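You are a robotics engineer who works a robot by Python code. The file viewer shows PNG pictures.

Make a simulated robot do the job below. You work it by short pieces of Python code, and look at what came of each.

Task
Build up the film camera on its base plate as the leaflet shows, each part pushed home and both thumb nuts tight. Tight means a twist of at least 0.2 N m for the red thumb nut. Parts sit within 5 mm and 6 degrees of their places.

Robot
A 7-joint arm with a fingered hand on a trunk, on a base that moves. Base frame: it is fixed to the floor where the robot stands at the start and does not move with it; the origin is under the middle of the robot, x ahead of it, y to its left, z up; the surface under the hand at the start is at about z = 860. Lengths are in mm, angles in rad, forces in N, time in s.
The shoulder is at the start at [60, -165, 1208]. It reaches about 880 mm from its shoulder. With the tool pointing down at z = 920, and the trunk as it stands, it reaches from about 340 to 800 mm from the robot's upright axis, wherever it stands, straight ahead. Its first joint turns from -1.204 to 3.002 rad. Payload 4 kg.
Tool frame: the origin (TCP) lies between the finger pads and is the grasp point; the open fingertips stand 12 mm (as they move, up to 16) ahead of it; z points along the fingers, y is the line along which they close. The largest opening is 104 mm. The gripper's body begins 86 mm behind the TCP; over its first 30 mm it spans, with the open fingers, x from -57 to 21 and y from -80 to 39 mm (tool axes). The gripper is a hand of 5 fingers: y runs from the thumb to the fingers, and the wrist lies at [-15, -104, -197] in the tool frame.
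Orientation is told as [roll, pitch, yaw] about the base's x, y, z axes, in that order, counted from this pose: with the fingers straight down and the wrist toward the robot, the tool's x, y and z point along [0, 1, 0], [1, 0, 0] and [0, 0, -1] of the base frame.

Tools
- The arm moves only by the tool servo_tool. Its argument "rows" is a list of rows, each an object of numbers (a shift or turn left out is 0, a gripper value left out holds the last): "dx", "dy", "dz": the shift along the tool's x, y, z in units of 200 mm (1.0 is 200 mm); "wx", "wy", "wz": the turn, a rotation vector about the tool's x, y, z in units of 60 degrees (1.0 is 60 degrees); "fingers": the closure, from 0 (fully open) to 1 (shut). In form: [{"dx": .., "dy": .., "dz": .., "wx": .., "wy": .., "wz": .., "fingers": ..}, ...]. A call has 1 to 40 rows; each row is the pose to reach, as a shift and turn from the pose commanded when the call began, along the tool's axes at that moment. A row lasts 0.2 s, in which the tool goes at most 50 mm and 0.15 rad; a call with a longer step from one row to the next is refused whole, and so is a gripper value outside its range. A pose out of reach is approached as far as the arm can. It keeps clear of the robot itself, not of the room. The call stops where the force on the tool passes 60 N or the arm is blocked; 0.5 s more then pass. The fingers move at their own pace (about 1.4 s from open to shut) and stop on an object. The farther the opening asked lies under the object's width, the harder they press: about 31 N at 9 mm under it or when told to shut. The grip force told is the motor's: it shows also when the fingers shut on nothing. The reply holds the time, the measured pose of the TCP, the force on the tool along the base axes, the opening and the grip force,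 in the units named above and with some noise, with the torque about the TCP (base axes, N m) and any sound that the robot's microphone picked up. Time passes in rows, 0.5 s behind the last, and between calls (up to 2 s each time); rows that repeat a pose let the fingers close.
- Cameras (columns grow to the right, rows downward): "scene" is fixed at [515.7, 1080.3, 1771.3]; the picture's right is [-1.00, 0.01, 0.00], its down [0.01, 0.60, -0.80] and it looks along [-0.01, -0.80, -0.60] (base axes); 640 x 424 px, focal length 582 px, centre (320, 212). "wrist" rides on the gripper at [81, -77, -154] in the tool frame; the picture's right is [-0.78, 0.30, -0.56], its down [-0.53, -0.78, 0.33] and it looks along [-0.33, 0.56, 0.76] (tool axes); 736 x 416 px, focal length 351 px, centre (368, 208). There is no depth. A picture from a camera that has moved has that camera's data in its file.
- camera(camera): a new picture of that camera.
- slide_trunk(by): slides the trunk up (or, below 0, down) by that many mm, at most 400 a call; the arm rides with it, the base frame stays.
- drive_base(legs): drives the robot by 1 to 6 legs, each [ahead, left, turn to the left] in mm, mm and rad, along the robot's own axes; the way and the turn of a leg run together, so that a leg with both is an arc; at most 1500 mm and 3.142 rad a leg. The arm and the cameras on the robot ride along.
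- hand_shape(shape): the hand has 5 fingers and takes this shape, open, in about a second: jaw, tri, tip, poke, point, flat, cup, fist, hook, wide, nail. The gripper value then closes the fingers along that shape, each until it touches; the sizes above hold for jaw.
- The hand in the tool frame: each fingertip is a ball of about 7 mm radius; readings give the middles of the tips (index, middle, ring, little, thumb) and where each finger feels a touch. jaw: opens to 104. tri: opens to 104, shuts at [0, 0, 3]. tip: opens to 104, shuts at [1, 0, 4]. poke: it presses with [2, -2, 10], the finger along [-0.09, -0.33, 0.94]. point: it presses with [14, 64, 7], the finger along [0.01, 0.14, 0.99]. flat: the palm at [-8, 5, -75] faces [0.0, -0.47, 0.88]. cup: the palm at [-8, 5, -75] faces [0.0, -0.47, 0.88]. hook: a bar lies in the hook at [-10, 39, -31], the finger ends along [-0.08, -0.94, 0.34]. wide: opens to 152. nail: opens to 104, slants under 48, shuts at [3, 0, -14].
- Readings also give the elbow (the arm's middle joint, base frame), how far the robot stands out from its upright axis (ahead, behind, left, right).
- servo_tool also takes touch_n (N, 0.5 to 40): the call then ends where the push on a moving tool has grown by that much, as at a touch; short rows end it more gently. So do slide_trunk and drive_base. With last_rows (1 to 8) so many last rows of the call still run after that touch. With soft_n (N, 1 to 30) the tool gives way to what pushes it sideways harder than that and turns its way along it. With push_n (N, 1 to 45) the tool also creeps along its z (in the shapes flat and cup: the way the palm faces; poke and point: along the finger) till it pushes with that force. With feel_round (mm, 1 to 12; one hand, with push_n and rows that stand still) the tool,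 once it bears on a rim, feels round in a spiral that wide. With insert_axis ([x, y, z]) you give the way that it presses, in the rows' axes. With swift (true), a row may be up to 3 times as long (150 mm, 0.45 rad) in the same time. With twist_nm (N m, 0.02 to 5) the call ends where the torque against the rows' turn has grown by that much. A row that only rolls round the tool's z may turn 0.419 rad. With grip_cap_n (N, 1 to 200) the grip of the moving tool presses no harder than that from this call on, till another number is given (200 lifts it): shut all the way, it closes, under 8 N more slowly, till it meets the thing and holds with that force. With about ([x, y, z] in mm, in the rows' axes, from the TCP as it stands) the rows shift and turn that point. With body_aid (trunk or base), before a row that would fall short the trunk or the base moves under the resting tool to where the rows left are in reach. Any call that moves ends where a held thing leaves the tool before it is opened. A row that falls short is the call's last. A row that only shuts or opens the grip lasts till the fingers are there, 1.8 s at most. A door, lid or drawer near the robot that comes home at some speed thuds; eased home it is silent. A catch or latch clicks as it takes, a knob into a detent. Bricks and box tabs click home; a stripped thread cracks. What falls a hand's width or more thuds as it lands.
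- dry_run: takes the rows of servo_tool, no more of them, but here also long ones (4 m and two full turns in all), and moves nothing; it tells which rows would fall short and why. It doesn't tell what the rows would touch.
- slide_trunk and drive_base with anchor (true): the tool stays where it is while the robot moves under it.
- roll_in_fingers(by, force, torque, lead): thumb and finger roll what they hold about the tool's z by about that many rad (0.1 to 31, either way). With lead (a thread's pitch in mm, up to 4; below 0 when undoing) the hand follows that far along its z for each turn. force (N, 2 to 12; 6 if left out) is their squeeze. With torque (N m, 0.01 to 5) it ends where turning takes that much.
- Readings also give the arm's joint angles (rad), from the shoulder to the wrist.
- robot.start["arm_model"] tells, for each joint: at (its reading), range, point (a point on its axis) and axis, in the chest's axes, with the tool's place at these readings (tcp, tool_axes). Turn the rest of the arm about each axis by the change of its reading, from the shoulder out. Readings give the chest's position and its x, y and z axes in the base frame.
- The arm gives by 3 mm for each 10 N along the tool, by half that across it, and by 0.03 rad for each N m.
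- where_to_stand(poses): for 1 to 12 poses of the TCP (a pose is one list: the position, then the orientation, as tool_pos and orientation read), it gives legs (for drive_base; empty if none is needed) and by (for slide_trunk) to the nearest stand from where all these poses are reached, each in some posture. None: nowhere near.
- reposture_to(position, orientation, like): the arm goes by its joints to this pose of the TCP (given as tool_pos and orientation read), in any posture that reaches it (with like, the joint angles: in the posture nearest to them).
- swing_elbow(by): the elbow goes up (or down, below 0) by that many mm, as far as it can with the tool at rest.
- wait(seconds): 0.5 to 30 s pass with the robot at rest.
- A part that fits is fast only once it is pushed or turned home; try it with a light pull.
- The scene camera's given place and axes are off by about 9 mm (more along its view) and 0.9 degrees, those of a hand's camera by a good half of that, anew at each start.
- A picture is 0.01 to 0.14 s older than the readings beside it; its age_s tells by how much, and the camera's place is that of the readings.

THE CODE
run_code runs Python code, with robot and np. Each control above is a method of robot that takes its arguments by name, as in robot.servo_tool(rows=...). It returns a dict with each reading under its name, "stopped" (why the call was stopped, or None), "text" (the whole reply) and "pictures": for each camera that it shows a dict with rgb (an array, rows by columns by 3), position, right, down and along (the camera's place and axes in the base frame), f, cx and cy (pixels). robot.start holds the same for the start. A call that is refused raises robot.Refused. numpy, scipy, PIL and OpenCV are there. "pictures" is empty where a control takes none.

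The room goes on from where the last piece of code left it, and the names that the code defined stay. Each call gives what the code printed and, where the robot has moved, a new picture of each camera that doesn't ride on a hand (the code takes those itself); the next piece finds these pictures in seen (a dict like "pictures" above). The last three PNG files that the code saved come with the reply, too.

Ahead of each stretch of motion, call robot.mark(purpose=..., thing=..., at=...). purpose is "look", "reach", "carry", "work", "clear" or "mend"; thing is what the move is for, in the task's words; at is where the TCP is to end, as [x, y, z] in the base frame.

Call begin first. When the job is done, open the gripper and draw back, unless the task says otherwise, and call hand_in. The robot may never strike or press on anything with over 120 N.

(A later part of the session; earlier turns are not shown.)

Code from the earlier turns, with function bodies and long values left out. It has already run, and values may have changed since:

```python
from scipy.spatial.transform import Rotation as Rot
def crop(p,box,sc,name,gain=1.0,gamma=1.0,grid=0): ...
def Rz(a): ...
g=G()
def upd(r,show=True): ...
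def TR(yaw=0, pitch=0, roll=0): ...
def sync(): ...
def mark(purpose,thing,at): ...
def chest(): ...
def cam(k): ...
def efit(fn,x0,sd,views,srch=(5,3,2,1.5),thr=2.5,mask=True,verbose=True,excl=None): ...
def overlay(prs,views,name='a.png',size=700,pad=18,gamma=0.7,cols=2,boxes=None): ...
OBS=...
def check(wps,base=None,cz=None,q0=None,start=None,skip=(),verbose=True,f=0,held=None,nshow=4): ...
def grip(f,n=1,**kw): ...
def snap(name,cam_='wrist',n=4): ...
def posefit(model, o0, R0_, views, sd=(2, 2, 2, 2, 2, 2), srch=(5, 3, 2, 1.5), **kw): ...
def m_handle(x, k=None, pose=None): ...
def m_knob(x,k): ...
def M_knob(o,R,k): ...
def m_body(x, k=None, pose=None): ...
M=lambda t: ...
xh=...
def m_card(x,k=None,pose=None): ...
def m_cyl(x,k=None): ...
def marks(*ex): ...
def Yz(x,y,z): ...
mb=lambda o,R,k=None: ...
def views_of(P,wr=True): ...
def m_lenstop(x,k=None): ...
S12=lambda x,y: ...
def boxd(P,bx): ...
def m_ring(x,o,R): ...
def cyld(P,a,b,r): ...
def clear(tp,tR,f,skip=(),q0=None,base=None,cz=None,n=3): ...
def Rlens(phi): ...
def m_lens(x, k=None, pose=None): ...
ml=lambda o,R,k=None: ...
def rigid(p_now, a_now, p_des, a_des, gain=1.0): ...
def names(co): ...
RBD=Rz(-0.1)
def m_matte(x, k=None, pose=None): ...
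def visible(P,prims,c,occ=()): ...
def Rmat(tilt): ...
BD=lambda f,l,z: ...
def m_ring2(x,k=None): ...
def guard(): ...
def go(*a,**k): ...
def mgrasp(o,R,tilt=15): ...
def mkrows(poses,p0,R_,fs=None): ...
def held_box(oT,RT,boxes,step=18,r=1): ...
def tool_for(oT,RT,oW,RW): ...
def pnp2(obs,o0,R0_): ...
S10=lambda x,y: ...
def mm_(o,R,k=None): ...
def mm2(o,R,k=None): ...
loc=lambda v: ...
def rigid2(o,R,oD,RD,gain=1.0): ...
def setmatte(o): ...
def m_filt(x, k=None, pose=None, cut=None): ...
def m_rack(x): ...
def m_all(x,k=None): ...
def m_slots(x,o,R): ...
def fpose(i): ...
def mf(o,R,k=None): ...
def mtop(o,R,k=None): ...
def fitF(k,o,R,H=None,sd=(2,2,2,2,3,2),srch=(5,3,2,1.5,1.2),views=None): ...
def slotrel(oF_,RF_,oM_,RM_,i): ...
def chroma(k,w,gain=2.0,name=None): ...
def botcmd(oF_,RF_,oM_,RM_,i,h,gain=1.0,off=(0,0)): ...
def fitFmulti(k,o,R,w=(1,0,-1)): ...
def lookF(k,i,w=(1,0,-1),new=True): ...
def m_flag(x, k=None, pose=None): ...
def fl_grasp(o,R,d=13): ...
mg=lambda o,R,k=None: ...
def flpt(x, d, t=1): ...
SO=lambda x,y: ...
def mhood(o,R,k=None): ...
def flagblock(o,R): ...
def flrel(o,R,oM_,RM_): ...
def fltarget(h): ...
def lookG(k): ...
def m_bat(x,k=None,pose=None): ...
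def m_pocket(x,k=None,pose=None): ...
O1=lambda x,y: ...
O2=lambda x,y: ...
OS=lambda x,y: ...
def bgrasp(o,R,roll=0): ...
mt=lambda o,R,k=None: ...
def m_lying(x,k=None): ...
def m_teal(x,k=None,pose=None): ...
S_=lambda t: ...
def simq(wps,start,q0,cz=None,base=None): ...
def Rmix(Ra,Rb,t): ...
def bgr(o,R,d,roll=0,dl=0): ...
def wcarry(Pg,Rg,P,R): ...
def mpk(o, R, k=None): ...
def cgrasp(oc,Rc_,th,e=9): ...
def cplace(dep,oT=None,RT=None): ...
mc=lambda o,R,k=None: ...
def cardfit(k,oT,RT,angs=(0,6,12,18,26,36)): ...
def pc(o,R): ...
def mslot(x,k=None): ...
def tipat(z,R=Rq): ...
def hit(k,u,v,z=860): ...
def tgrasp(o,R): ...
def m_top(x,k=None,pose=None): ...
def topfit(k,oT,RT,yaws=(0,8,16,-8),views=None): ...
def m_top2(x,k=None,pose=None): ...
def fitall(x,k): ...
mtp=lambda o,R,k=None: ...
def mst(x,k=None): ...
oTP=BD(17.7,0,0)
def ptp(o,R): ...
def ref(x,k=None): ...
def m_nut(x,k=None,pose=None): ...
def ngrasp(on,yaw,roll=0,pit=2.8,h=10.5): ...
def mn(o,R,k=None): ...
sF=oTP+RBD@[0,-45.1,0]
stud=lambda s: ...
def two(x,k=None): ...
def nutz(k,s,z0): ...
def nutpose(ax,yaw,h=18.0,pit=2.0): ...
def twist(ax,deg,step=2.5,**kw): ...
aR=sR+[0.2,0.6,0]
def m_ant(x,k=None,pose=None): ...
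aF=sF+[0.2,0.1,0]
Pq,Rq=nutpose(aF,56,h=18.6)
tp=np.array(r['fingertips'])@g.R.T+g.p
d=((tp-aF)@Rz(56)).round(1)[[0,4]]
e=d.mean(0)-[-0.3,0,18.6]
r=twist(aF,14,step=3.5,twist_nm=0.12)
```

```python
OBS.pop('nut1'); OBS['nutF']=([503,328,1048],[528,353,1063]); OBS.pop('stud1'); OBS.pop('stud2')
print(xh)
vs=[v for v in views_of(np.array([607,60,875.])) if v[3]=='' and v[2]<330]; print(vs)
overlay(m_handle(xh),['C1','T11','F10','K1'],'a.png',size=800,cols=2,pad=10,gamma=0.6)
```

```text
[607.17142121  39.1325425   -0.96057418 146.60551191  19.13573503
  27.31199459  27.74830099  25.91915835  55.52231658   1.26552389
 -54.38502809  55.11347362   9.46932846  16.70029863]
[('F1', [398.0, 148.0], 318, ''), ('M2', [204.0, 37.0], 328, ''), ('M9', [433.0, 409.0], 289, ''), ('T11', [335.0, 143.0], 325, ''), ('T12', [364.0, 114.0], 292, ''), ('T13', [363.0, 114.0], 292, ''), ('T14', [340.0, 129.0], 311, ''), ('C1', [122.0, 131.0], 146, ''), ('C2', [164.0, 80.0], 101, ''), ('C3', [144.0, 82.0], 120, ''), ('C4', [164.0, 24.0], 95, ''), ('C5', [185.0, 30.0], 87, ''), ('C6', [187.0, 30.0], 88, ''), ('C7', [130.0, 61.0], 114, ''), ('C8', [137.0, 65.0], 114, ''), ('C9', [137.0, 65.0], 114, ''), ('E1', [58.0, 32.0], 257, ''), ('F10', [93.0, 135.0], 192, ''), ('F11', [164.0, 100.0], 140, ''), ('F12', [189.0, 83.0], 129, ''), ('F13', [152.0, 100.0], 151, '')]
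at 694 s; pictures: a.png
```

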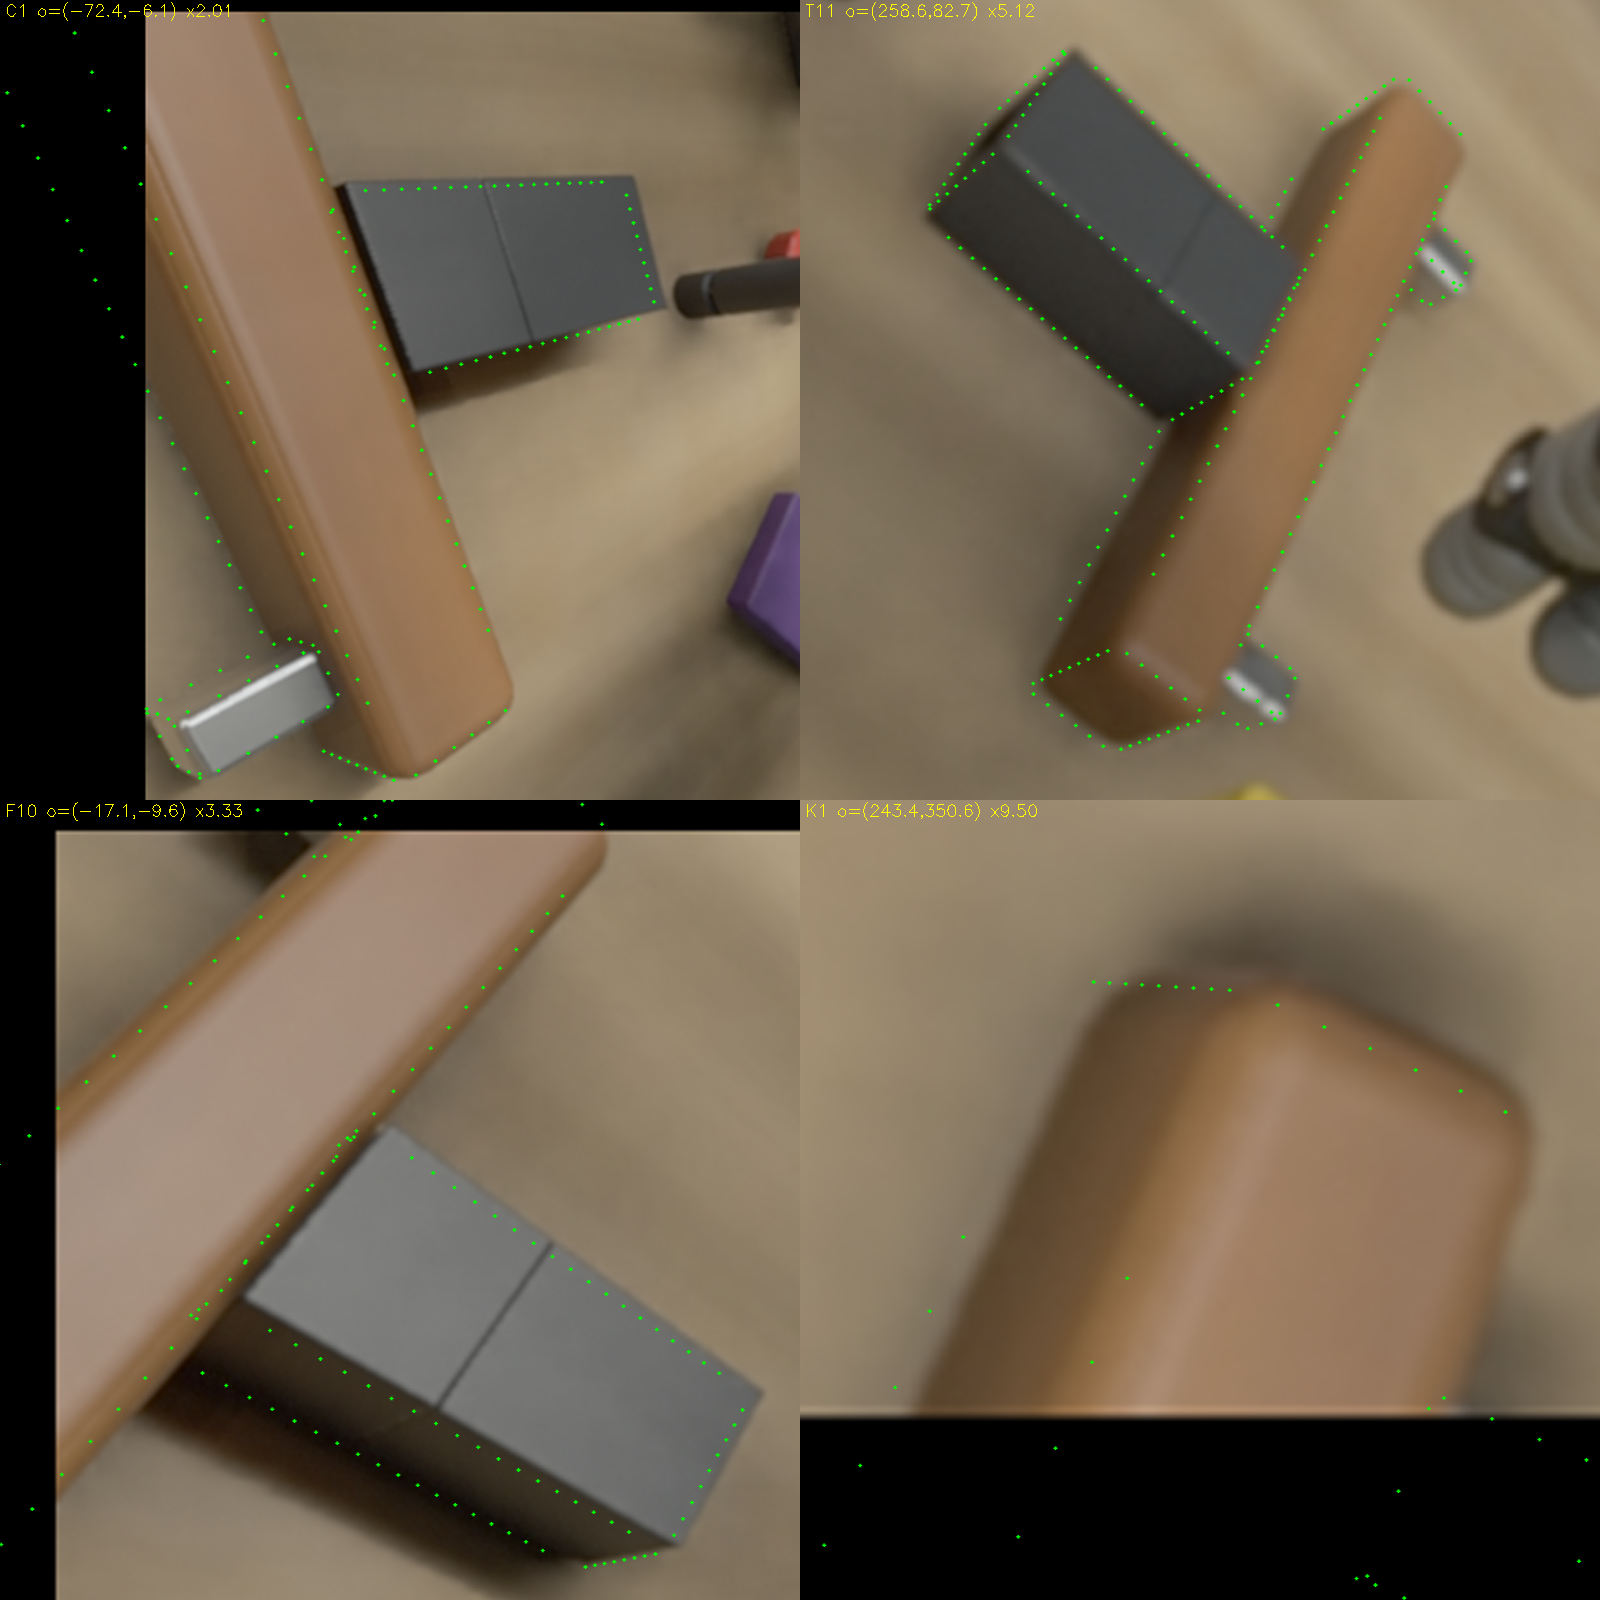

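```python
x0=xh.copy(); x0[5]=28; x0[6]=28; x0[7]=28; x0[8]=56; x0[9]=0
xh2=efit(m_handle,x0,(1.5,1.5,1,2,1,0.6,0.8,0.8,1.5,0.4,1,1,0.6,1.5),['C1','C3','C7','F10','F11','T11','T12','F1','E1'],srch=(7,5,3,2))
overlay(m_handle(xh2),['C1','T11','F10','E1'],'a.png',size=800,cols=2,pad=10,gamma=0.6)
```

```text
fit [607.31, 39.52, -1.16, 146.8, 20.05, 27.67, 28.04, 28.15, 55.48, -0.02, -53.63, 55.5, 8.67, 16.74] 
 +- [0.14, 0.04, 0.06, 0.27, 0.06, 0.11, 0.1, 0.21, 0.13, 0.14, 0.22, 0.16, 0.12, 0.1] {'C1': 140, 'C3': 108, 'C7': 119, 'F10': 108, 'F11': 94, 'T11': 249, 'T12': 232, 'F1': 150, 'E1': 127} rms 0.93
at 694 s; pictures: a.png
```

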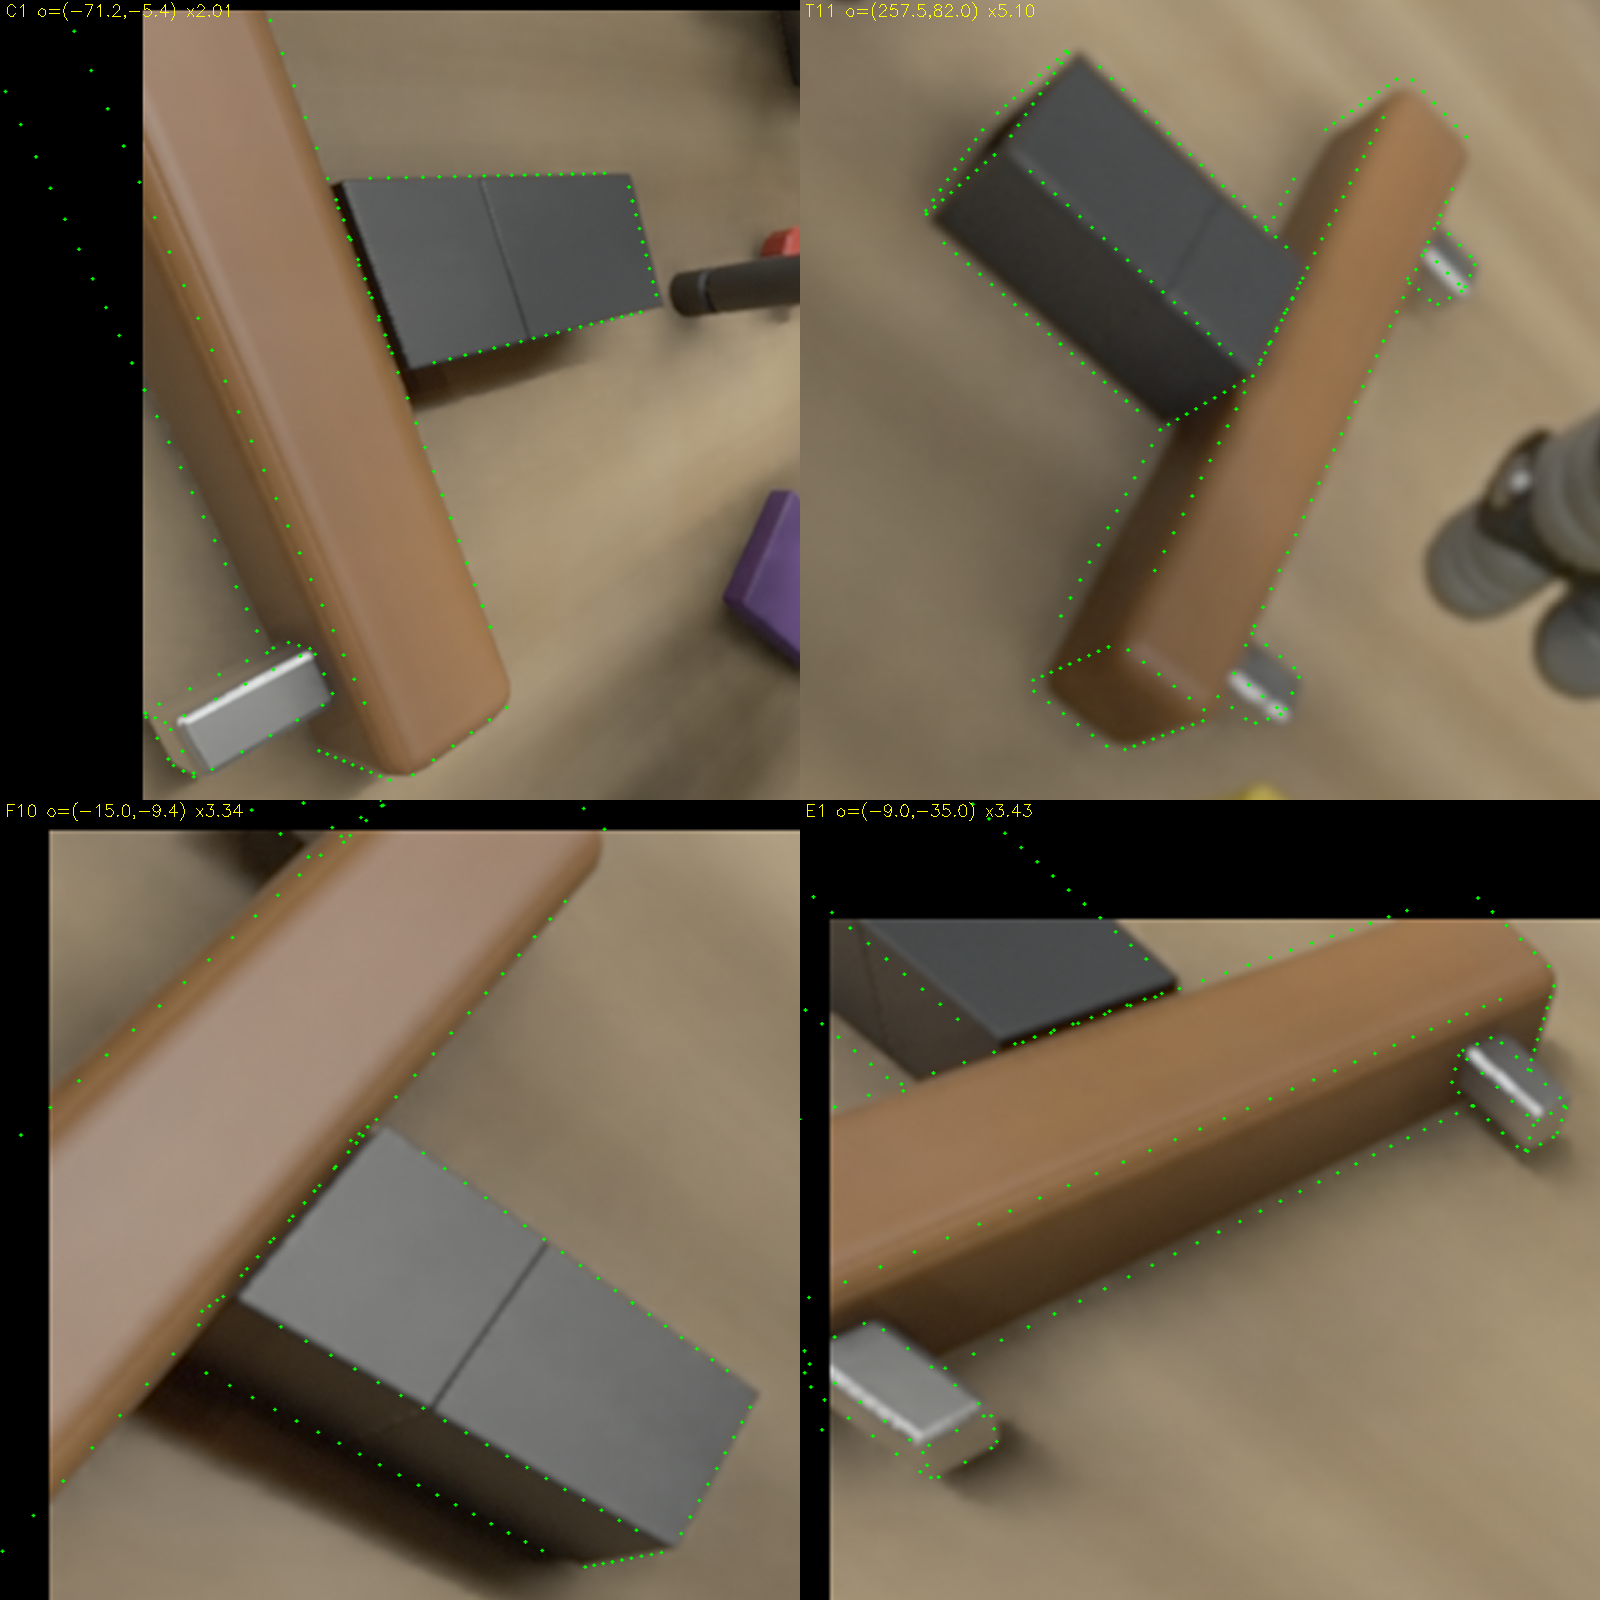

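```python
xh2[10],xh2[11],xh2[9],xh2[3]=-55,55,0,147.5; xh2[5]=28
mh=lambda o,R,k=None:m_handle(xh2,k,(o,R))
oh=np.array([607.3,39.5,874.]); Rh=Rz(-1.16)
RH=RBD@np.array([[0,1,0],[0,0,-1],[-1,0,0.]]).T; oH=oTP+[0.5,0.4,73.5]
OBS['handle']=(oh,Rh,[-74,-10,-14],[74,10,14]); OBS['socket']=(oh,Rh,[-14,10,-14],[14,65.5,14])
def hgrasp(o,R,th,y=37): 
    Rt=R@TR(0,1.5,th); return o+R@[0,y,1]-Rt@[0,-1,3.3],Rt
g.shape='tri'
print(OBS['knob'],OBS['ant1'])
for th in (8,15,22):
    Ph,Rhg=hgrasp(oh,Rh,th)
    print(th,clear(Ph,Rhg,0.53,skip=('socket','table'),q0=[1,0.9,-1.5,1.7,0.4,-0.8,1.4]))
    P,R=hgrasp(oH,RH,th)
    OBS['hb']=(oH,RH,[-74,-10,-14],[74,10,14])
    for q0 in ([0.5,0.5,-0.8,2.1,0,-1,0],[1.2,0.3,-1.4,2.0,0.3,-1.5,0.3]):
        print('   ',clear(P,R,0.6,skip=('peg',),q0=q0,n=4))
    OBS.pop('hb')
g.shape='tip'
```

```text
([413, 283, 930], [432, 328, 976]) ([364, 354, 860], [380, 370, 921])
8 (array([ 0.81662155,  0.99128552, -1.49075486,  1.80781544,  0.25526567,
       -0.90281728,  1.65783734]), np.float64(0.0), np.float64(0.71), [[(8, 'handle'), (42, 'ant2'), (74, 'rodF')], [(-8, 'flagb'), (-6, 'matte'), (-3, 'flag')]])
    (array([ 0.45562043,  0.29361078, -1.24181711,  1.99811961, -0.71598429,
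       -1.01028432, -0.30142221]), np.float64(0.0), np.float64(0.52), [[(-2, 'nutR'), (4, 'card'), (5, 'nutF'), (8, 'hb')], [(32, 'card'), (42, 'body'), (53, 'knob'), (56, 'hb')]])
    (array([ 1.11311517,  0.29276457, -1.90153792,  1.99803936, -0.5224195 ,
       -1.40860582,  0.2752157 ]), np.float64(0.0), np.float64(0.52), [[(-2, 'nutR'), (4, 'card'), (5, 'nutF'), (8, 'hb')], [(7, 'flag'), (32, 'card'), (42, 'body'), (53, 'knob')]])
15 (array([ 0.76730098,  1.03553758, -1.45452339,  1.79593763,  0.22954397,
       -0.74908773,  1.72374667]), np.float64(0.0), np.float64(0.72), [[(6, 'handle'), (43, 'ant2'), (78, 'rodF')], [(14, 'flagb'), (15, 'flag'), (16, 'matte')]])
    (array([ 0.50464721,  0.29215361, -1.22967337,  2.03636375, -0.53679784,
       -1.08221386, -0.3234545 ]), np.float64(0.0), np.float64(0.48), [[(-2, 'nutR'), (6, 'hb'), (6, 'nutF'), (8, 'card')], [(37, 'card'), (51, 'body'), (51, 'hb'), (60, 'flag')]])
    (array([ 1.11498765,  0.31700802, -1.82848721,  2.03633637, -0.38703759,
       -1.36556451,  0.26195403]), np.float64(0.0), np.float64(0.48), [[(-2, 'nutR'), (6, 'hb'), (6, 'nutF'), (8, 'card')], [(16, 'flag'), (37, 'card'), (51, 'body'), (51, 'hb')]])
22 (array([ 0.70517923,  1.06852235, -1.40680341,  1.77071381,  0.18848759,
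       -0.59235686,  1.801005  ]), np.float64(0.0), np.float64(0.74), [[(4, 'handle'), (43, 'ant2'), (83, 'rodF')], [(34, 'flag'), (36, 'flagb'), (38, 'matte')]])
    (array([ 0.55460543,  0.28953618, -1.20824807,  2.062372  , -0.36368015,
       -1.14905749, -0.32844577]), np.float64(0.0), np.float64(0.45), [[(-2, 'nutR'), (4, 'hb'), (6, 'nutF'), (12, 'top')], [(43, 'card'), (45, 'hb'), (47, 'flag'), (60, 'body')]])
    (array([ 1.11743855,  0.33893391, -1.75346313,  2.06238112, -0.24211109,
       -1.32375296,  0.24560375]), np.float64(0.0), np.float64(0.45), [[(-2, 'nutR'), (4, 'hb'), (6, 'nutF'), (12, 'top')], [(25, 'flag'), (43, 'card'), (45, 'hb'), (60, 'body')]])
at 694 s; pictures: none, as the robot has not moved
```

```python
g.shape='tri'; cz2=1408.
Ph,Rhg=hgrasp(oh,Rh,18,36); Hh=Ph+[0,-8,55]
st=(g.cp+[0,0,cz2-chest()[2]],g.cR)
w=[(np.array([575,260,1185]),TR(0,2,8)),(np.array([615,60,1150]),TR(0,2,16)),(Hh,Rhg)]
q=check(w,start=st,cz=cz2,f=0.5); print(simq(w,st,g.q,cz2))
q2=check([(Ph,Rhg)],start=w[-1],q0=q,cz=cz2,f=0.53,skip=('socket',))
oTh,RTh=Rhg.T@(oh-Ph),Rhg.T@Rh
Hh_=held_box(oTh,RTh,[([-74,-10,-14],[74,10,14]),([-14,10,-14],[14,65.5,14]),([-60,-27,-5],[-50,-10,5]),([50,-27,-5],[60,-10,5])])
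P,R=tool_for(oTh,RTh,oH,RH)
w2=[(Ph+[15,-25,90],Rhg),(np.array([650,60,1150]),Rmix(Rhg,R,0.2)),(np.array([620,240,1215]),Rmix(Rhg,R,0.6)),(P+[20,-10,95],Rmix(Rhg,R,0.95)),(P+[0,0,42],R)]
q3=check(w2,start=(Ph,Rhg),q0=q2,cz=cz2,f=0.75,held=Hh_,skip=('socket','handle')); print(simq(w2,(Ph,Rhg),q2,cz2))
q4=check([(P,R)],start=w2[-1],q0=q3,cz=cz2,f=0.75,skip=('peg',))
g.shape='tip'
```

```text
ik err 0.000 margin (0.02, 6) q [ 0.34  0.97 -0.91  1.77  0.3  -0.71  1.4 ] elbow [ 306. -240. 1221.]
    arm [('flag', 12, 23, 0.92), ('flagb', 48, 23, 0.96), ('matte', 57, 23, 0.96), ('greenT', 77, 23, 0.96)]
    hand [('handle', 33, 13, 0.96), ('socket', 36, 13, 0.96), ('flag', 37, 52, 0.42), ('ant2', 53, 0, 0.96)]
(array([ 0.31555607,  0.96252395, -0.87390035,  1.76854826,  0.30752299,
       -0.71621988,  1.37618489]), {'err': np.float64(0.0), 'm': np.float64(0.01), 'j': 6, 'step': np.float64(0.13), 'q2': np.float64(1.19), 'q6': np.float64(0.72), 'n': 18})
ik err 0.000 margin (0.77, 4) q [ 0.31  0.86 -0.92  1.61  0.2  -0.62  1.41] elbow [ 302. -215. 1191.]
    arm [('flag', 13, 23, 0.0), ('flagb', 24, 23, 0.75), ('matte', 26, 23, 0.75), ('handle', 49, 22, 0.75)]
    hand [('table', 4, 13, 0.75), ('handle', 4, 15, 0.75), ('ant2', 44, 0, 0.75), ('rodF', 81, 57, 0.75)]
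ik err 0.000 margin (0.31, 4) q [ 0.96  0.35 -1.7   2.01 -0.41 -1.28  0.16] elbow [ 443.  -22. 1221.]
    arm [('flag', 20, 23, 0.06), ('flagb', 27, 23, 0.0), ('matte', 31, 23, 0.0), ('green', 66, 23, 0.0)]
    hand [('table', 15, 13, 0.0), ('peg', 27, 0, 0.97), ('nutR', 41, 0, 0.97), ('ant2', 45, 0, 0.0)]
    held [('table', 11, 0, 0.0), ('peg', 14, 49, 0.97), ('ant2', 32, 50, 0.0), ('nutF', 33, 48, 0.97)]
(array([ 0.96439518,  0.34563882, -1.69598965,  2.01224451, -0.40910566,
       -1.27993088,  0.16144697]), {'err': np.float64(0.0), 'm': np.float64(0.31), 'j': 4, 'step': np.float64(0.08), 'q2': np.float64(1.18), 'q6': np.float64(0.62), 'n': 26})
ik err 0.000 margin (0.52, 4) q [ 0.91  0.34 -1.74  1.92 -0.5  -1.23  0.23] elbow [ 431.  -22. 1205.]
    arm [('flag', 34, 11, 0.75), ('card', 41, 22, 0.75), ('body', 56, 22, 0.75), ('ring', 69, 22, 0.75)]
    hand [('nutR', 4, 1, 0.75), ('card', 10, 5, 0.75), ('nutF', 11, 52, 0.75), ('top', 13, 0, 0.75)]
at 694 s; pictures: none, as the robot has not moved
```

```python
Hh=Ph+[5,-22,52]
mark('clear','thumb nut',g.cp+[0,0,60])
r=grip(0.62)
r=upd(robot.slide_trunk(by=float(1408-chest()[2]))); sync(); print(chest())
upd(robot.hand_shape(shape='tri')); g.shape='tri'; g.f=0; sync()
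snap('H10s','scene',8); snap('H10')
w=[(np.array([585,260,1185]),TR(12,2,10)),(np.array([635,40,1150]),TR(5,2,18)),(Hh+[8,-22,70],Rhg),(Hh,Rhg)]
check(w,f=0.5)
mark('reach','handle',Hh)
r=go(w,f=0.5,v=38,fspan=(0,0.7))
snap('H11')
oh1,Rh1=posefit(mh,oh,Rh,['H11'],sd=(2,2,0.7,0.3,0.3,1.5),srch=(4,3,2,1.5)); print(oh1,Rot.from_matrix(Rh1).as_rotvec(degrees=True))
overlay(mh(oh1,Rh1),['H11'],'a.png',size=900,cols=1,pad=14,gamma=0.6)
overlay(mtp(oTP,RBD)+mn(aR+[0,0,8],np.eye(3))+mn(aF+[0,0,8],np.eye(3)),['H10','H10s'],'b.png',size=800,cols=2,pad=14,gamma=0.7)
```

```text
t 695.8 p [ 514.8  341.3 1061.9] rpy [-0.1 -1.8 -9.8] F [-0.1  0.4  0.2] T [-0.02 -0.01  0.02] open 41.0 grip 0.0 | stop: None
    mean force: [0.81, -0.51, -0.72] | joints allow a turn about the tool's z of: [1.047, -4.712] | stops so far: 1
t 697.1 p [ 514.   341.2 1122.2] rpy [-0.1 -1.8 -9.8] F [-1.1 -0.6 -0.3] T [-0.    0.01 -0.04] open 40.9 grip 0.0 | stop: None
    stops so far: 1
[  62.59668955  145.74753671 1409.1       ]
t 698.0 p [ 513.8  341.3 1122.7] rpy [-0.1 -1.8 -9.8] F [-0.2 -0.2  0.6] T [-0.02 -0.02  0.  ] open 95.9 grip 0.0 | stop: None
    stops so far: 1
ik err 0.000 margin (0.03, 6) q [ 0.29  0.97 -0.83  1.74  0.34 -0.68  1.33] elbow [ 298. -242. 1218.]
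    arm [('flag', 26, 23, 0.96), ('flagb', 58, 23, 0.96), ('matte', 66, 23, 0.96), ('greenT', 90, 23, 0.96)]
    hand [('handle', 28, 13, 0.96), ('socket', 33, 52, 0.96), ('flag', 45, 52, 0.38), ('nutF', 55, 52, 0.0)]
t 705.9 p [614.5  50.9 931. ] rpy [17.8 -1.6 -1.1] F [-0.3 -0.  -0.3] T [-0.01  0.01 -0.04] open 51.3 grip 0.2 | stop: None
    joints allow a turn about the tool's z of: [2.618, -5.934] | stops so far: 1
fit [1.03, -0.27, -0.06, -0.26, -0.29, 0.06] 
 +- [0.29, 0.14, 0.65, 0.38, 0.4, 0.17] {'H11': 147} rms 0.63
[608.32961404  39.23243977 873.93565862] [-0.26143135 -0.2935709  -1.09597616]
at 706 s; pictures: scene, a.png, b.png
```

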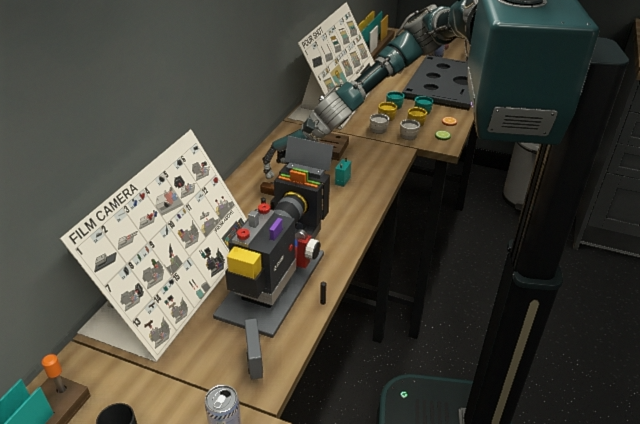

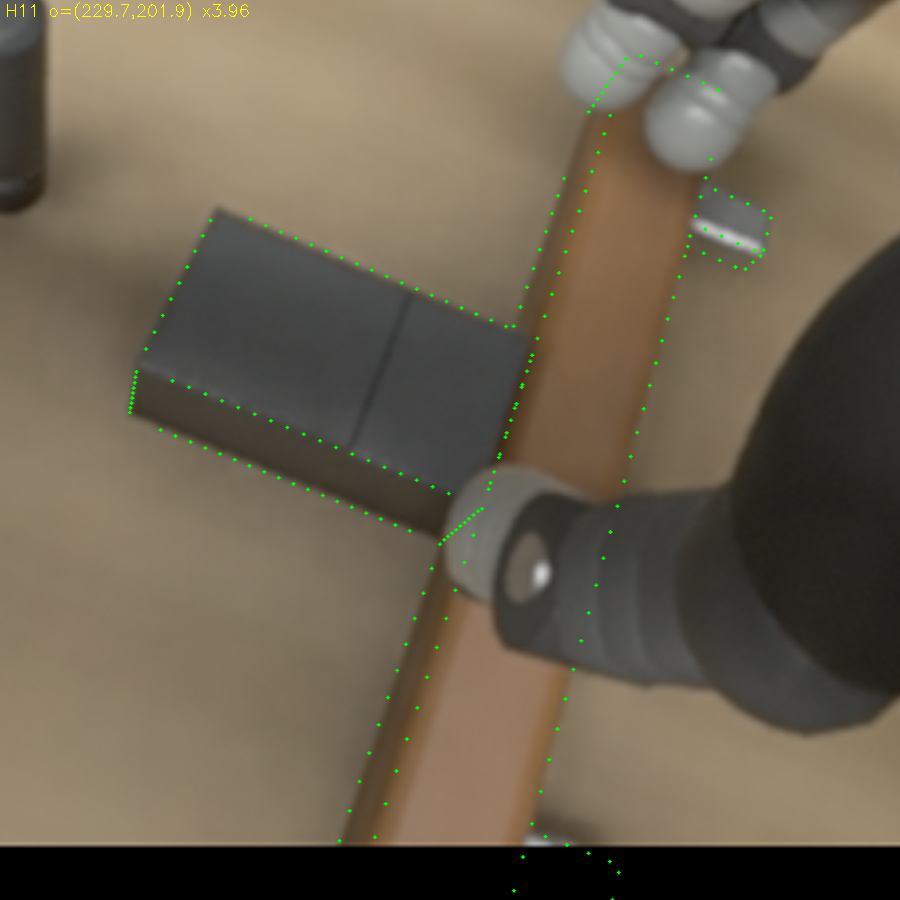

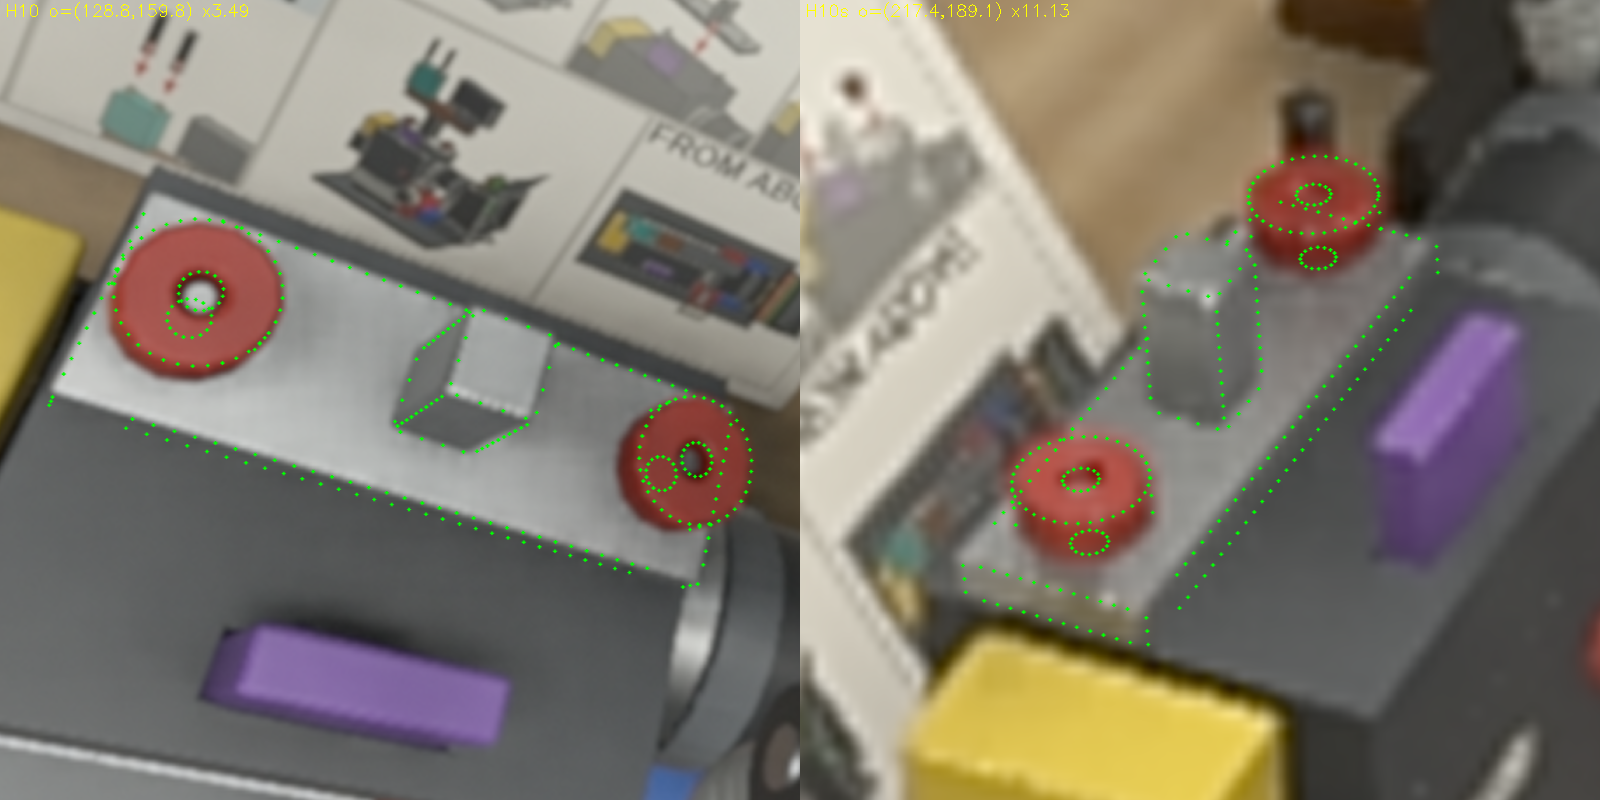

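```python
oTP2,RTP2=posefit(mtp,oTP,RBD,['H10','H10s'],sd=(1,1,0.5,0.2,0.2,1),srch=(3,2,1.5)); print(oTP2-oTP)
efit(ref,np.zeros(3),(2,2,0.3),['H10'],srch=(3,2,1.5))
oh=np.array([oh1[0],oh1[1],874.]); Rh=Rz(-1.1)
Ph,Rhg=hgrasp(oh,Rh,18,36.5); Ph[2]+=0.8
mark('reach','handle',Ph)
r=go([(Ph-Rhg[:,2]*26+[0,2,0],Rhg),(Ph,Rhg)],v=11,rnd=10,touch_n=3.5)
snap('H12')
oh2,Rh2=posefit(mh,oh,Rh,['H12'],sd=(2,2,0.7,0.3,0.3,1.5),srch=(4,3,2,1.5))
tp=np.array(r['fingertips'])@g.R.T+g.p; print(((tp-oh2)@Rh2).round(1)[[0,1,4]],r.get('touch'))
overlay(mh(oh2,Rh2),['H12'],'a.png',size=800,cols=1,pad=14,gamma=0.6)
```

```text
fit [0.17, 0.64, 0.32, -0.16, -0.22, -0.38] 
 +- [0.16, 0.15, 0.39, 0.29, 0.31, 0.21] {'H10': 141, 'H10s': 175} rms 0.60
[0.17253989 0.63584984 0.3232123 ]
fit [-0.1, 0.39, -0.8] 
 +- [0.07, 0.06, 0.27] {'H10': 385} rms 0.69
t 708.6 p [609.7  74.5 882.1] rpy [18.  -1.6 -1.1] F [ 0.5 -0.2  0. ] T [ 0.03 -0.01 -0.01] open 51.3 grip 0.1 | stop: None
    joints allow a turn about the tool's z of: [2.967, -5.76] | stops so far: 1
fit [-0.08, -0.62, -0.48, 0.07, -0.14, 0.17] 
 +- [0.5, 0.15, 0.69, 0.42, 0.4, 0.33] {'H12': 96} rms 0.58
[[ 33.8  44.7   8.3]
 [ 34.4  28.3   3.1]
 [-33.1  36.8   4. ]] None
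at 709 s; pictures: scene, a.png
```

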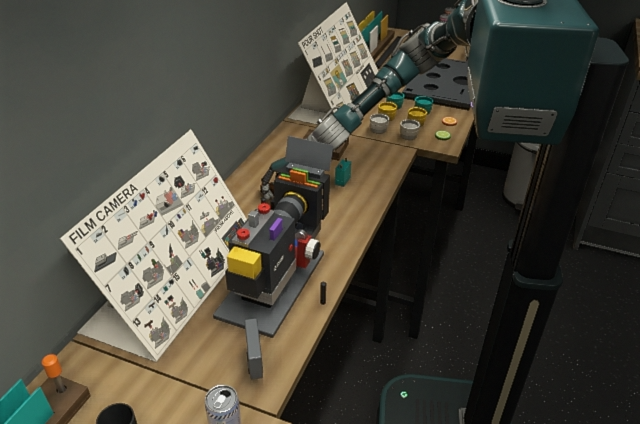

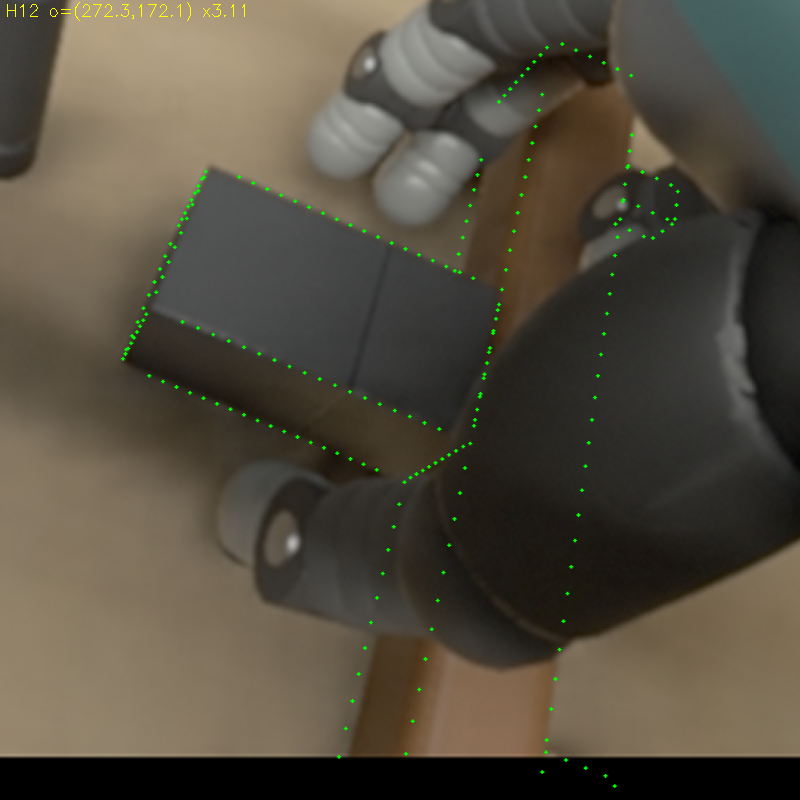

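```python
r=go([(g.cp+[0,0.5,-3.8],g.cR)],v=3,ease=False,nmin=1,touch_n=4)
r=grip(1.0,n=2,grip_cap_n=20)
print([None if t is None else ((g.p+g.R@np.array(t)-oh2)@Rh2).round(1) for t in (r.get('touch') or [])])
oT_,RT_=g.R.T@(oh2-g.p),g.R.T@Rh2
mark('carry','handle',tool_for(oT_,RT_,oH,RH)[0])
r=go([(g.cp+[2,-8,24],g.cR)],v=9)
snap('H13')
oh3,Rh3=posefit(mh,g.p+g.R@oT_,g.R@RT_,['H13'],sd=(2,2,2,3,3,3),srch=(7,4,3,2,1.5))
print(g.R.T@(oh3-g.p)-oT_,Rot.from_matrix(g.R.T@Rh3@RT_.T).as_rotvec(degrees=True))
print([None if t is None else ((g.p+g.R@np.array(t)-oh3)@Rh3).round(1) for t in (r.get('touch') or [])])
overlay(mh(oh3,Rh3),['H13'],'a.png',size=800,cols=1,pad=14,gamma=0.6)
```

```text
t 709.5 p [610.7  76.  875.6] rpy [17.8 -1.7 -1.2] F [0.7 0.8 0.1] T [-0.01 -0.01  0.02] open 51.3 grip 0.1 | stop: None
    joints allow a turn about the tool's z of: [2.967, -5.76] | stops so far: 1
t 711.6 p [610.8  75.9 875.3] rpy [17.8 -1.7 -1.2] F [-0.2 -0.1  0.2] T [ 0.01  0.   -0.04] open 21.2 grip 19.5 | stop: None
    mean force: [0.25, 0.19, 0.01] | touch: [[8.6, 13.1, 4.5], [-7.8, 13.0, 4.4], -, -, [-0.2, -15.2, 4.0]] | joints allow a turn about the tool's z of: [2.967, -5.76] | stops so far: 1
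[array([15.2, 46.8,  0.4]), array([15.1, 31.1, -4.5]), None, None, array([-13.1,  38.4,  -2.6])]
t 713.1 p [612.   67.4 901.3] rpy [18.1 -1.7 -1.2] F [-0.   0.5 -1.6] T [ 0.    0.02 -0.02] open 20.6 grip 20.1 | stop: None
    touch: [[9.4, 12.9, 3.7], [-8.3, 13.0, 3.5], -, -, [0.1, -15.6, 3.2]] | joints allow a turn about the tool's z of: [2.793, -5.76] | stops so far: 1
fit [1.5, 0.32, -0.98, 0.72, -0.32, 0.25] 
 +- [0.75, 0.16, 1.01, 0.56, 0.58, 0.45] {'H13': 70} rms 0.60
[0.01956686 1.46302431 1.08191506] [-0.22011812  0.72984907 -0.31558752]
[array([13.7, 46.9,  1.7]), array([13.7, 30. , -3.2]), None, None, array([-14.8,  38.2,  -1.1])]
at 713 s; pictures: scene, a.png
```

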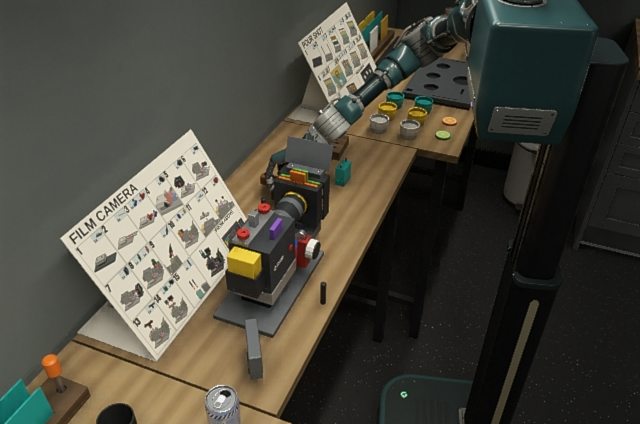

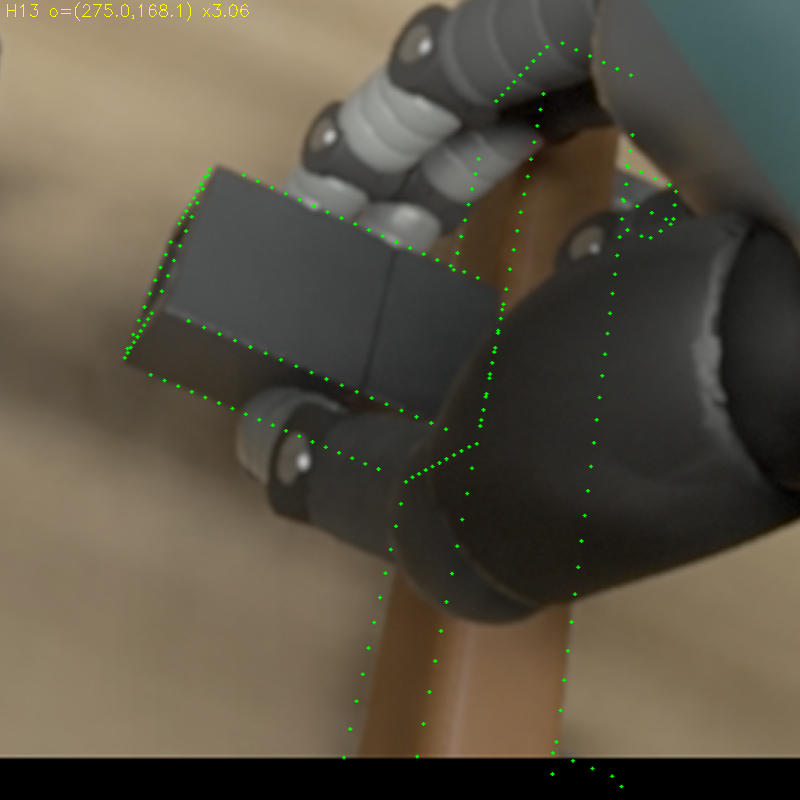

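```python
oTh,RTh=g.R.T@(oh3-g.p),g.R.T@Rh3
oH=oTP+[0.2,0.4,73.5]
Hh_=held_box(oTh,RTh,[([-74,-10,-14],[74,10,14]),([-14,10,-14],[14,65.5,14]),([-60,-27,-5],[-50,-10,5]),([50,-27,-5],[60,-10,5])])
P,R=tool_for(oTh,RTh,oH,RH)
w2=[(g.cp+[18,-35,75],g.cR),(np.array([655,40,1150]),Rmix(g.cR,R,0.2)),(np.array([620,240,1215]),Rmix(g.cR,R,0.6)),(P+[20,-10,95],Rmix(g.cR,R,0.95)),(P+[0,0,44],R)]
check(w2,f=0.75,held=Hh_,skip=('socket','handle'))
r=go(w2,v=30,w=0.1)
print(r['fingertips'],r.get('touch'),g.q)
snap('H14'); snap('H14s','scene',8)
oh4,Rh4=posefit(mh,g.p+g.R@oTh,g.R@RTh,['H14','H14s'],sd=(2,2,2,3,3,3),srch=(6,4,3,2,1.5))
def ph(o,R): return ('mouth',((o+R@[0,65.5,0]-(oH-[0,0,65.5]))@RBD).round(2),'rot',Rot.from_matrix(R@RH.T).as_rotvec(degrees=True).round(2))
print(ph(oh4,Rh4))
pegm=mtp(oTP2,RBD)[1:2]
overlay(mh(oh4,Rh4)+pegm,['H14','H14s'],'a.png',size=800,cols=2,pad=10,gamma=0.7)
```

```text
ik err 0.000 margin (0.31, 4) q [ 1.12  0.31 -1.87  2.   -0.39 -1.34  0.33] elbow [ 466.   -5. 1262.]
    arm [('flag', 24, 23, 0.0), ('flagb', 40, 23, 0.0), ('matte', 46, 23, 0.0), ('card', 74, 22, 0.97)]
    hand [('peg', 28, 0, 0.97), ('table', 35, 13, 0.0), ('nutR', 41, 0, 0.97), ('card', 47, 2, 0.97)]
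    held [('peg', 16, 49, 0.97), ('table', 32, 0, 0.0), ('nutF', 35, 48, 0.97), ('nutR', 35, 51, 0.97)]
t 719.6 p [ 513.5  388.4 1120.7] rpy [-72.8  -0.7  91.1] F [-0.4  0.1 -1.7] T [-0.04  0.    0.01] open 20.7 grip 20.4 | stop: None
    touch: [[9.2, 12.8, 4.2], [-8.3, 13.1, 3.1], -, -, [1.1, -14.5, 2.7]] | joints allow a turn about the tool's z of: [2.269, -2.618] | stops so far: 1
[[8.4, 17.3, 3.4], [-8.1, 16.8, 4.5], [-25.0, -3.6, -66.6], [-36.7, -4.9, -70.8], [0.6, -20.6, 2.5]] [[9.2, 12.8, 4.2], [-8.3, 13.1, 3.1], None, None, [1.1, -14.5, 2.7]] [ 1.136  0.297 -1.878  2.005 -0.37  -1.365  0.337]
fit [-1.44, -1.04, -0.69, 1.18, -0.95, 0.2] 
 +- [0.23, 0.29, 0.12, 0.26, 0.45, 0.31] {'H14': 58, 'H14s': 258} rms 0.71
('mouth', array([-0.35,  2.31, 43.62]), 'rot', array([ 1.38, -0.78,  0.1 ]))
at 720 s; pictures: scene, a.png
```

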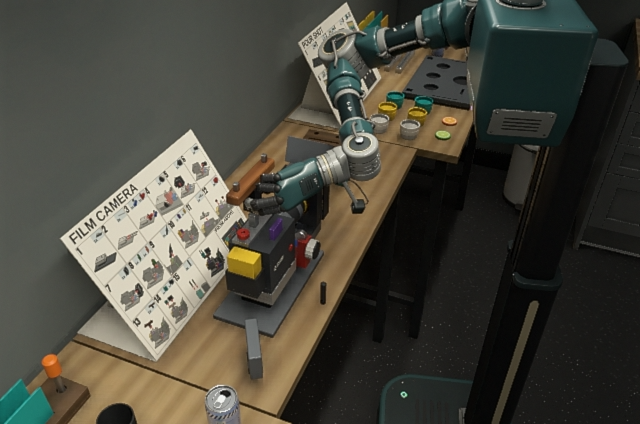

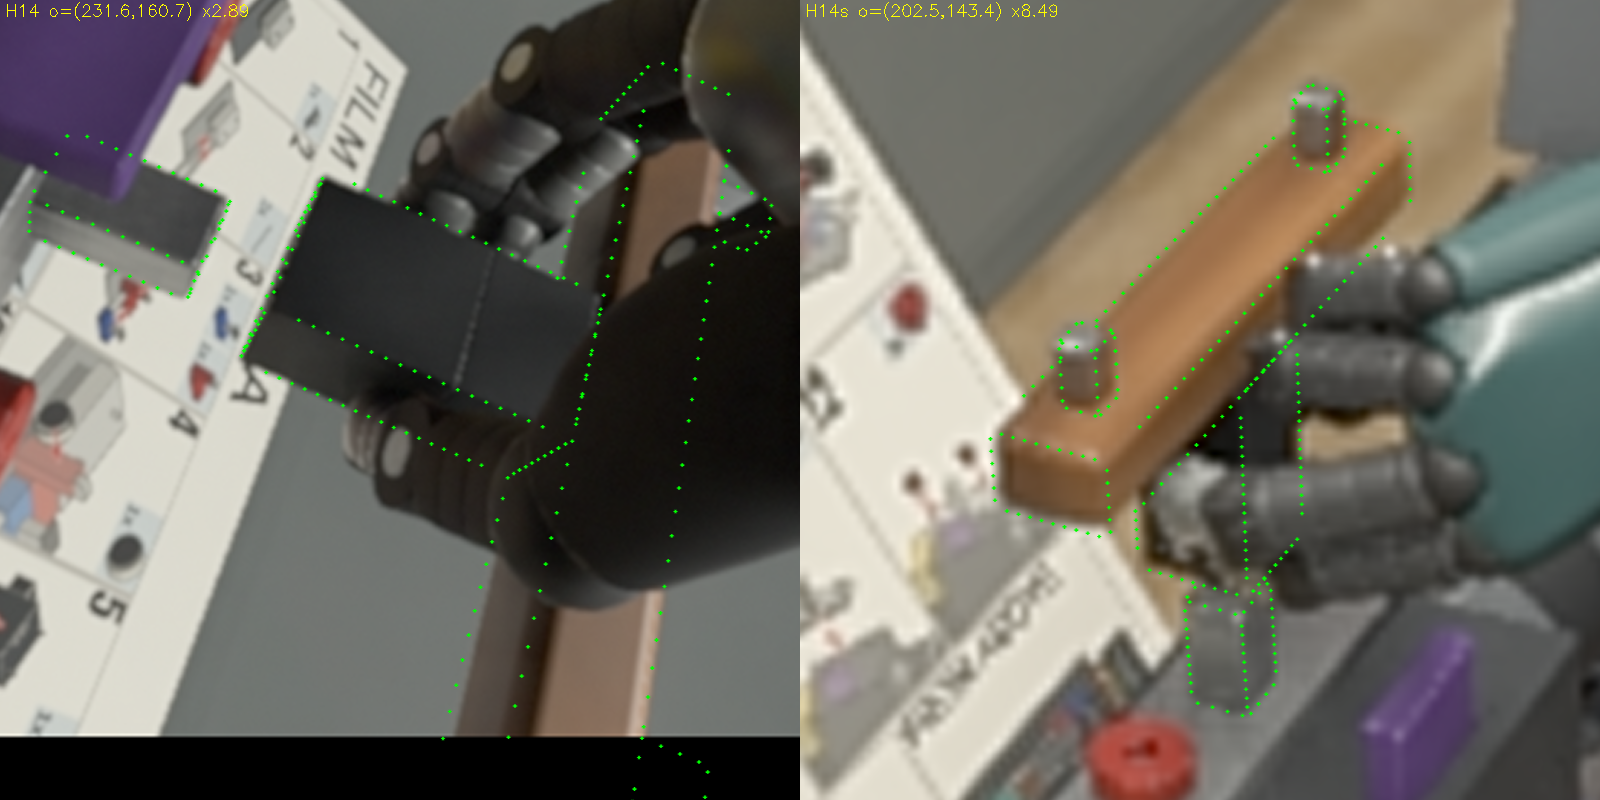

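```python
oTh,RTh=g.R.T@(oh4-g.p),g.R.T@Rh4
Pd,Rd=rigid2(oh4,Rh4,oH+[0,0,33.5],RH)
r=go([(Pd,Rd)],v=4,w=0.05,touch_n=3)
snap('H15'); snap('H15s','scene',8)
oh5,Rh5=posefit(mh,g.p+g.R@oTh,g.R@RTh,['H15','H15s'],sd=(2,2,2,2,2,2),srch=(4,3,2,1.5)); print(ph(oh5,Rh5))
sock=lambda o,R,k=None:mh(o,R)[1:2]
o_s,R_s=posefit(sock,oh5,Rh5,['H15'],sd=(0.7,2,2,0.7,0.7,0.7),srch=(3,2,1.5)); print('socket only',ph(o_s,R_s))
dp=efit(lambda x,k:mtp(oTP2+x,RBD)[1:2],np.zeros(3),(0.7,2,2),['H15'],srch=(3,2,1.5)); print('peg',oTP2+dp-oTP-[0.2,0.4,0])
overlay(mh(oh5,Rh5)[1:2]+pegm,['H15','H15s'],'a.png',size=800,cols=2,pad=20,gamma=0.6)
```

```text
t 720.9 p [ 512.   384.6 1111. ] rpy [-72.7   0.8  91. ] F [ 0.2  0.9 -0.9] T [0.01 0.   0.01] open 20.7 grip 20.2 | stop: None
    touch: [[9.4, 12.4, 4.0], [-7.7, 13.0, 2.3], -, -, [0.5, -15.0, 2.4]] | joints allow a turn about the tool's z of: [2.269, -2.618] | stops so far: 1
fit [2.33, 1.4, -0.22, -0.28, 0.86, -0.33] 
 +- [0.22, 0.27, 0.13, 0.23, 0.44, 0.31] {'H15': 58, 'H15s': 257} rms 0.74
('mouth', array([-0.55, -1.16, 33.72]), 'rot', array([-0.45,  0.23, -0.33]))
fit [0.2, -0.14, -0.29, 0.85, -1.14, 0.27] 
 +- [1.2, 0.74, 0.15, 0.55, 0.64, 0.79] {'H15': 56} rms 0.72
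socket only ('mouth', array([ 0.94, -0.33, 33.43]), 'rot', array([ 0.4 , -0.91, -0.06]))
fit [0.32, 0.53, -1.1] 
 +- [1.12, 0.53, 0.21] {'H15': 40} rms 0.51
peg [ 0.29042717  0.76444575 -0.77283863]
at 721 s; pictures: scene, a.png
```

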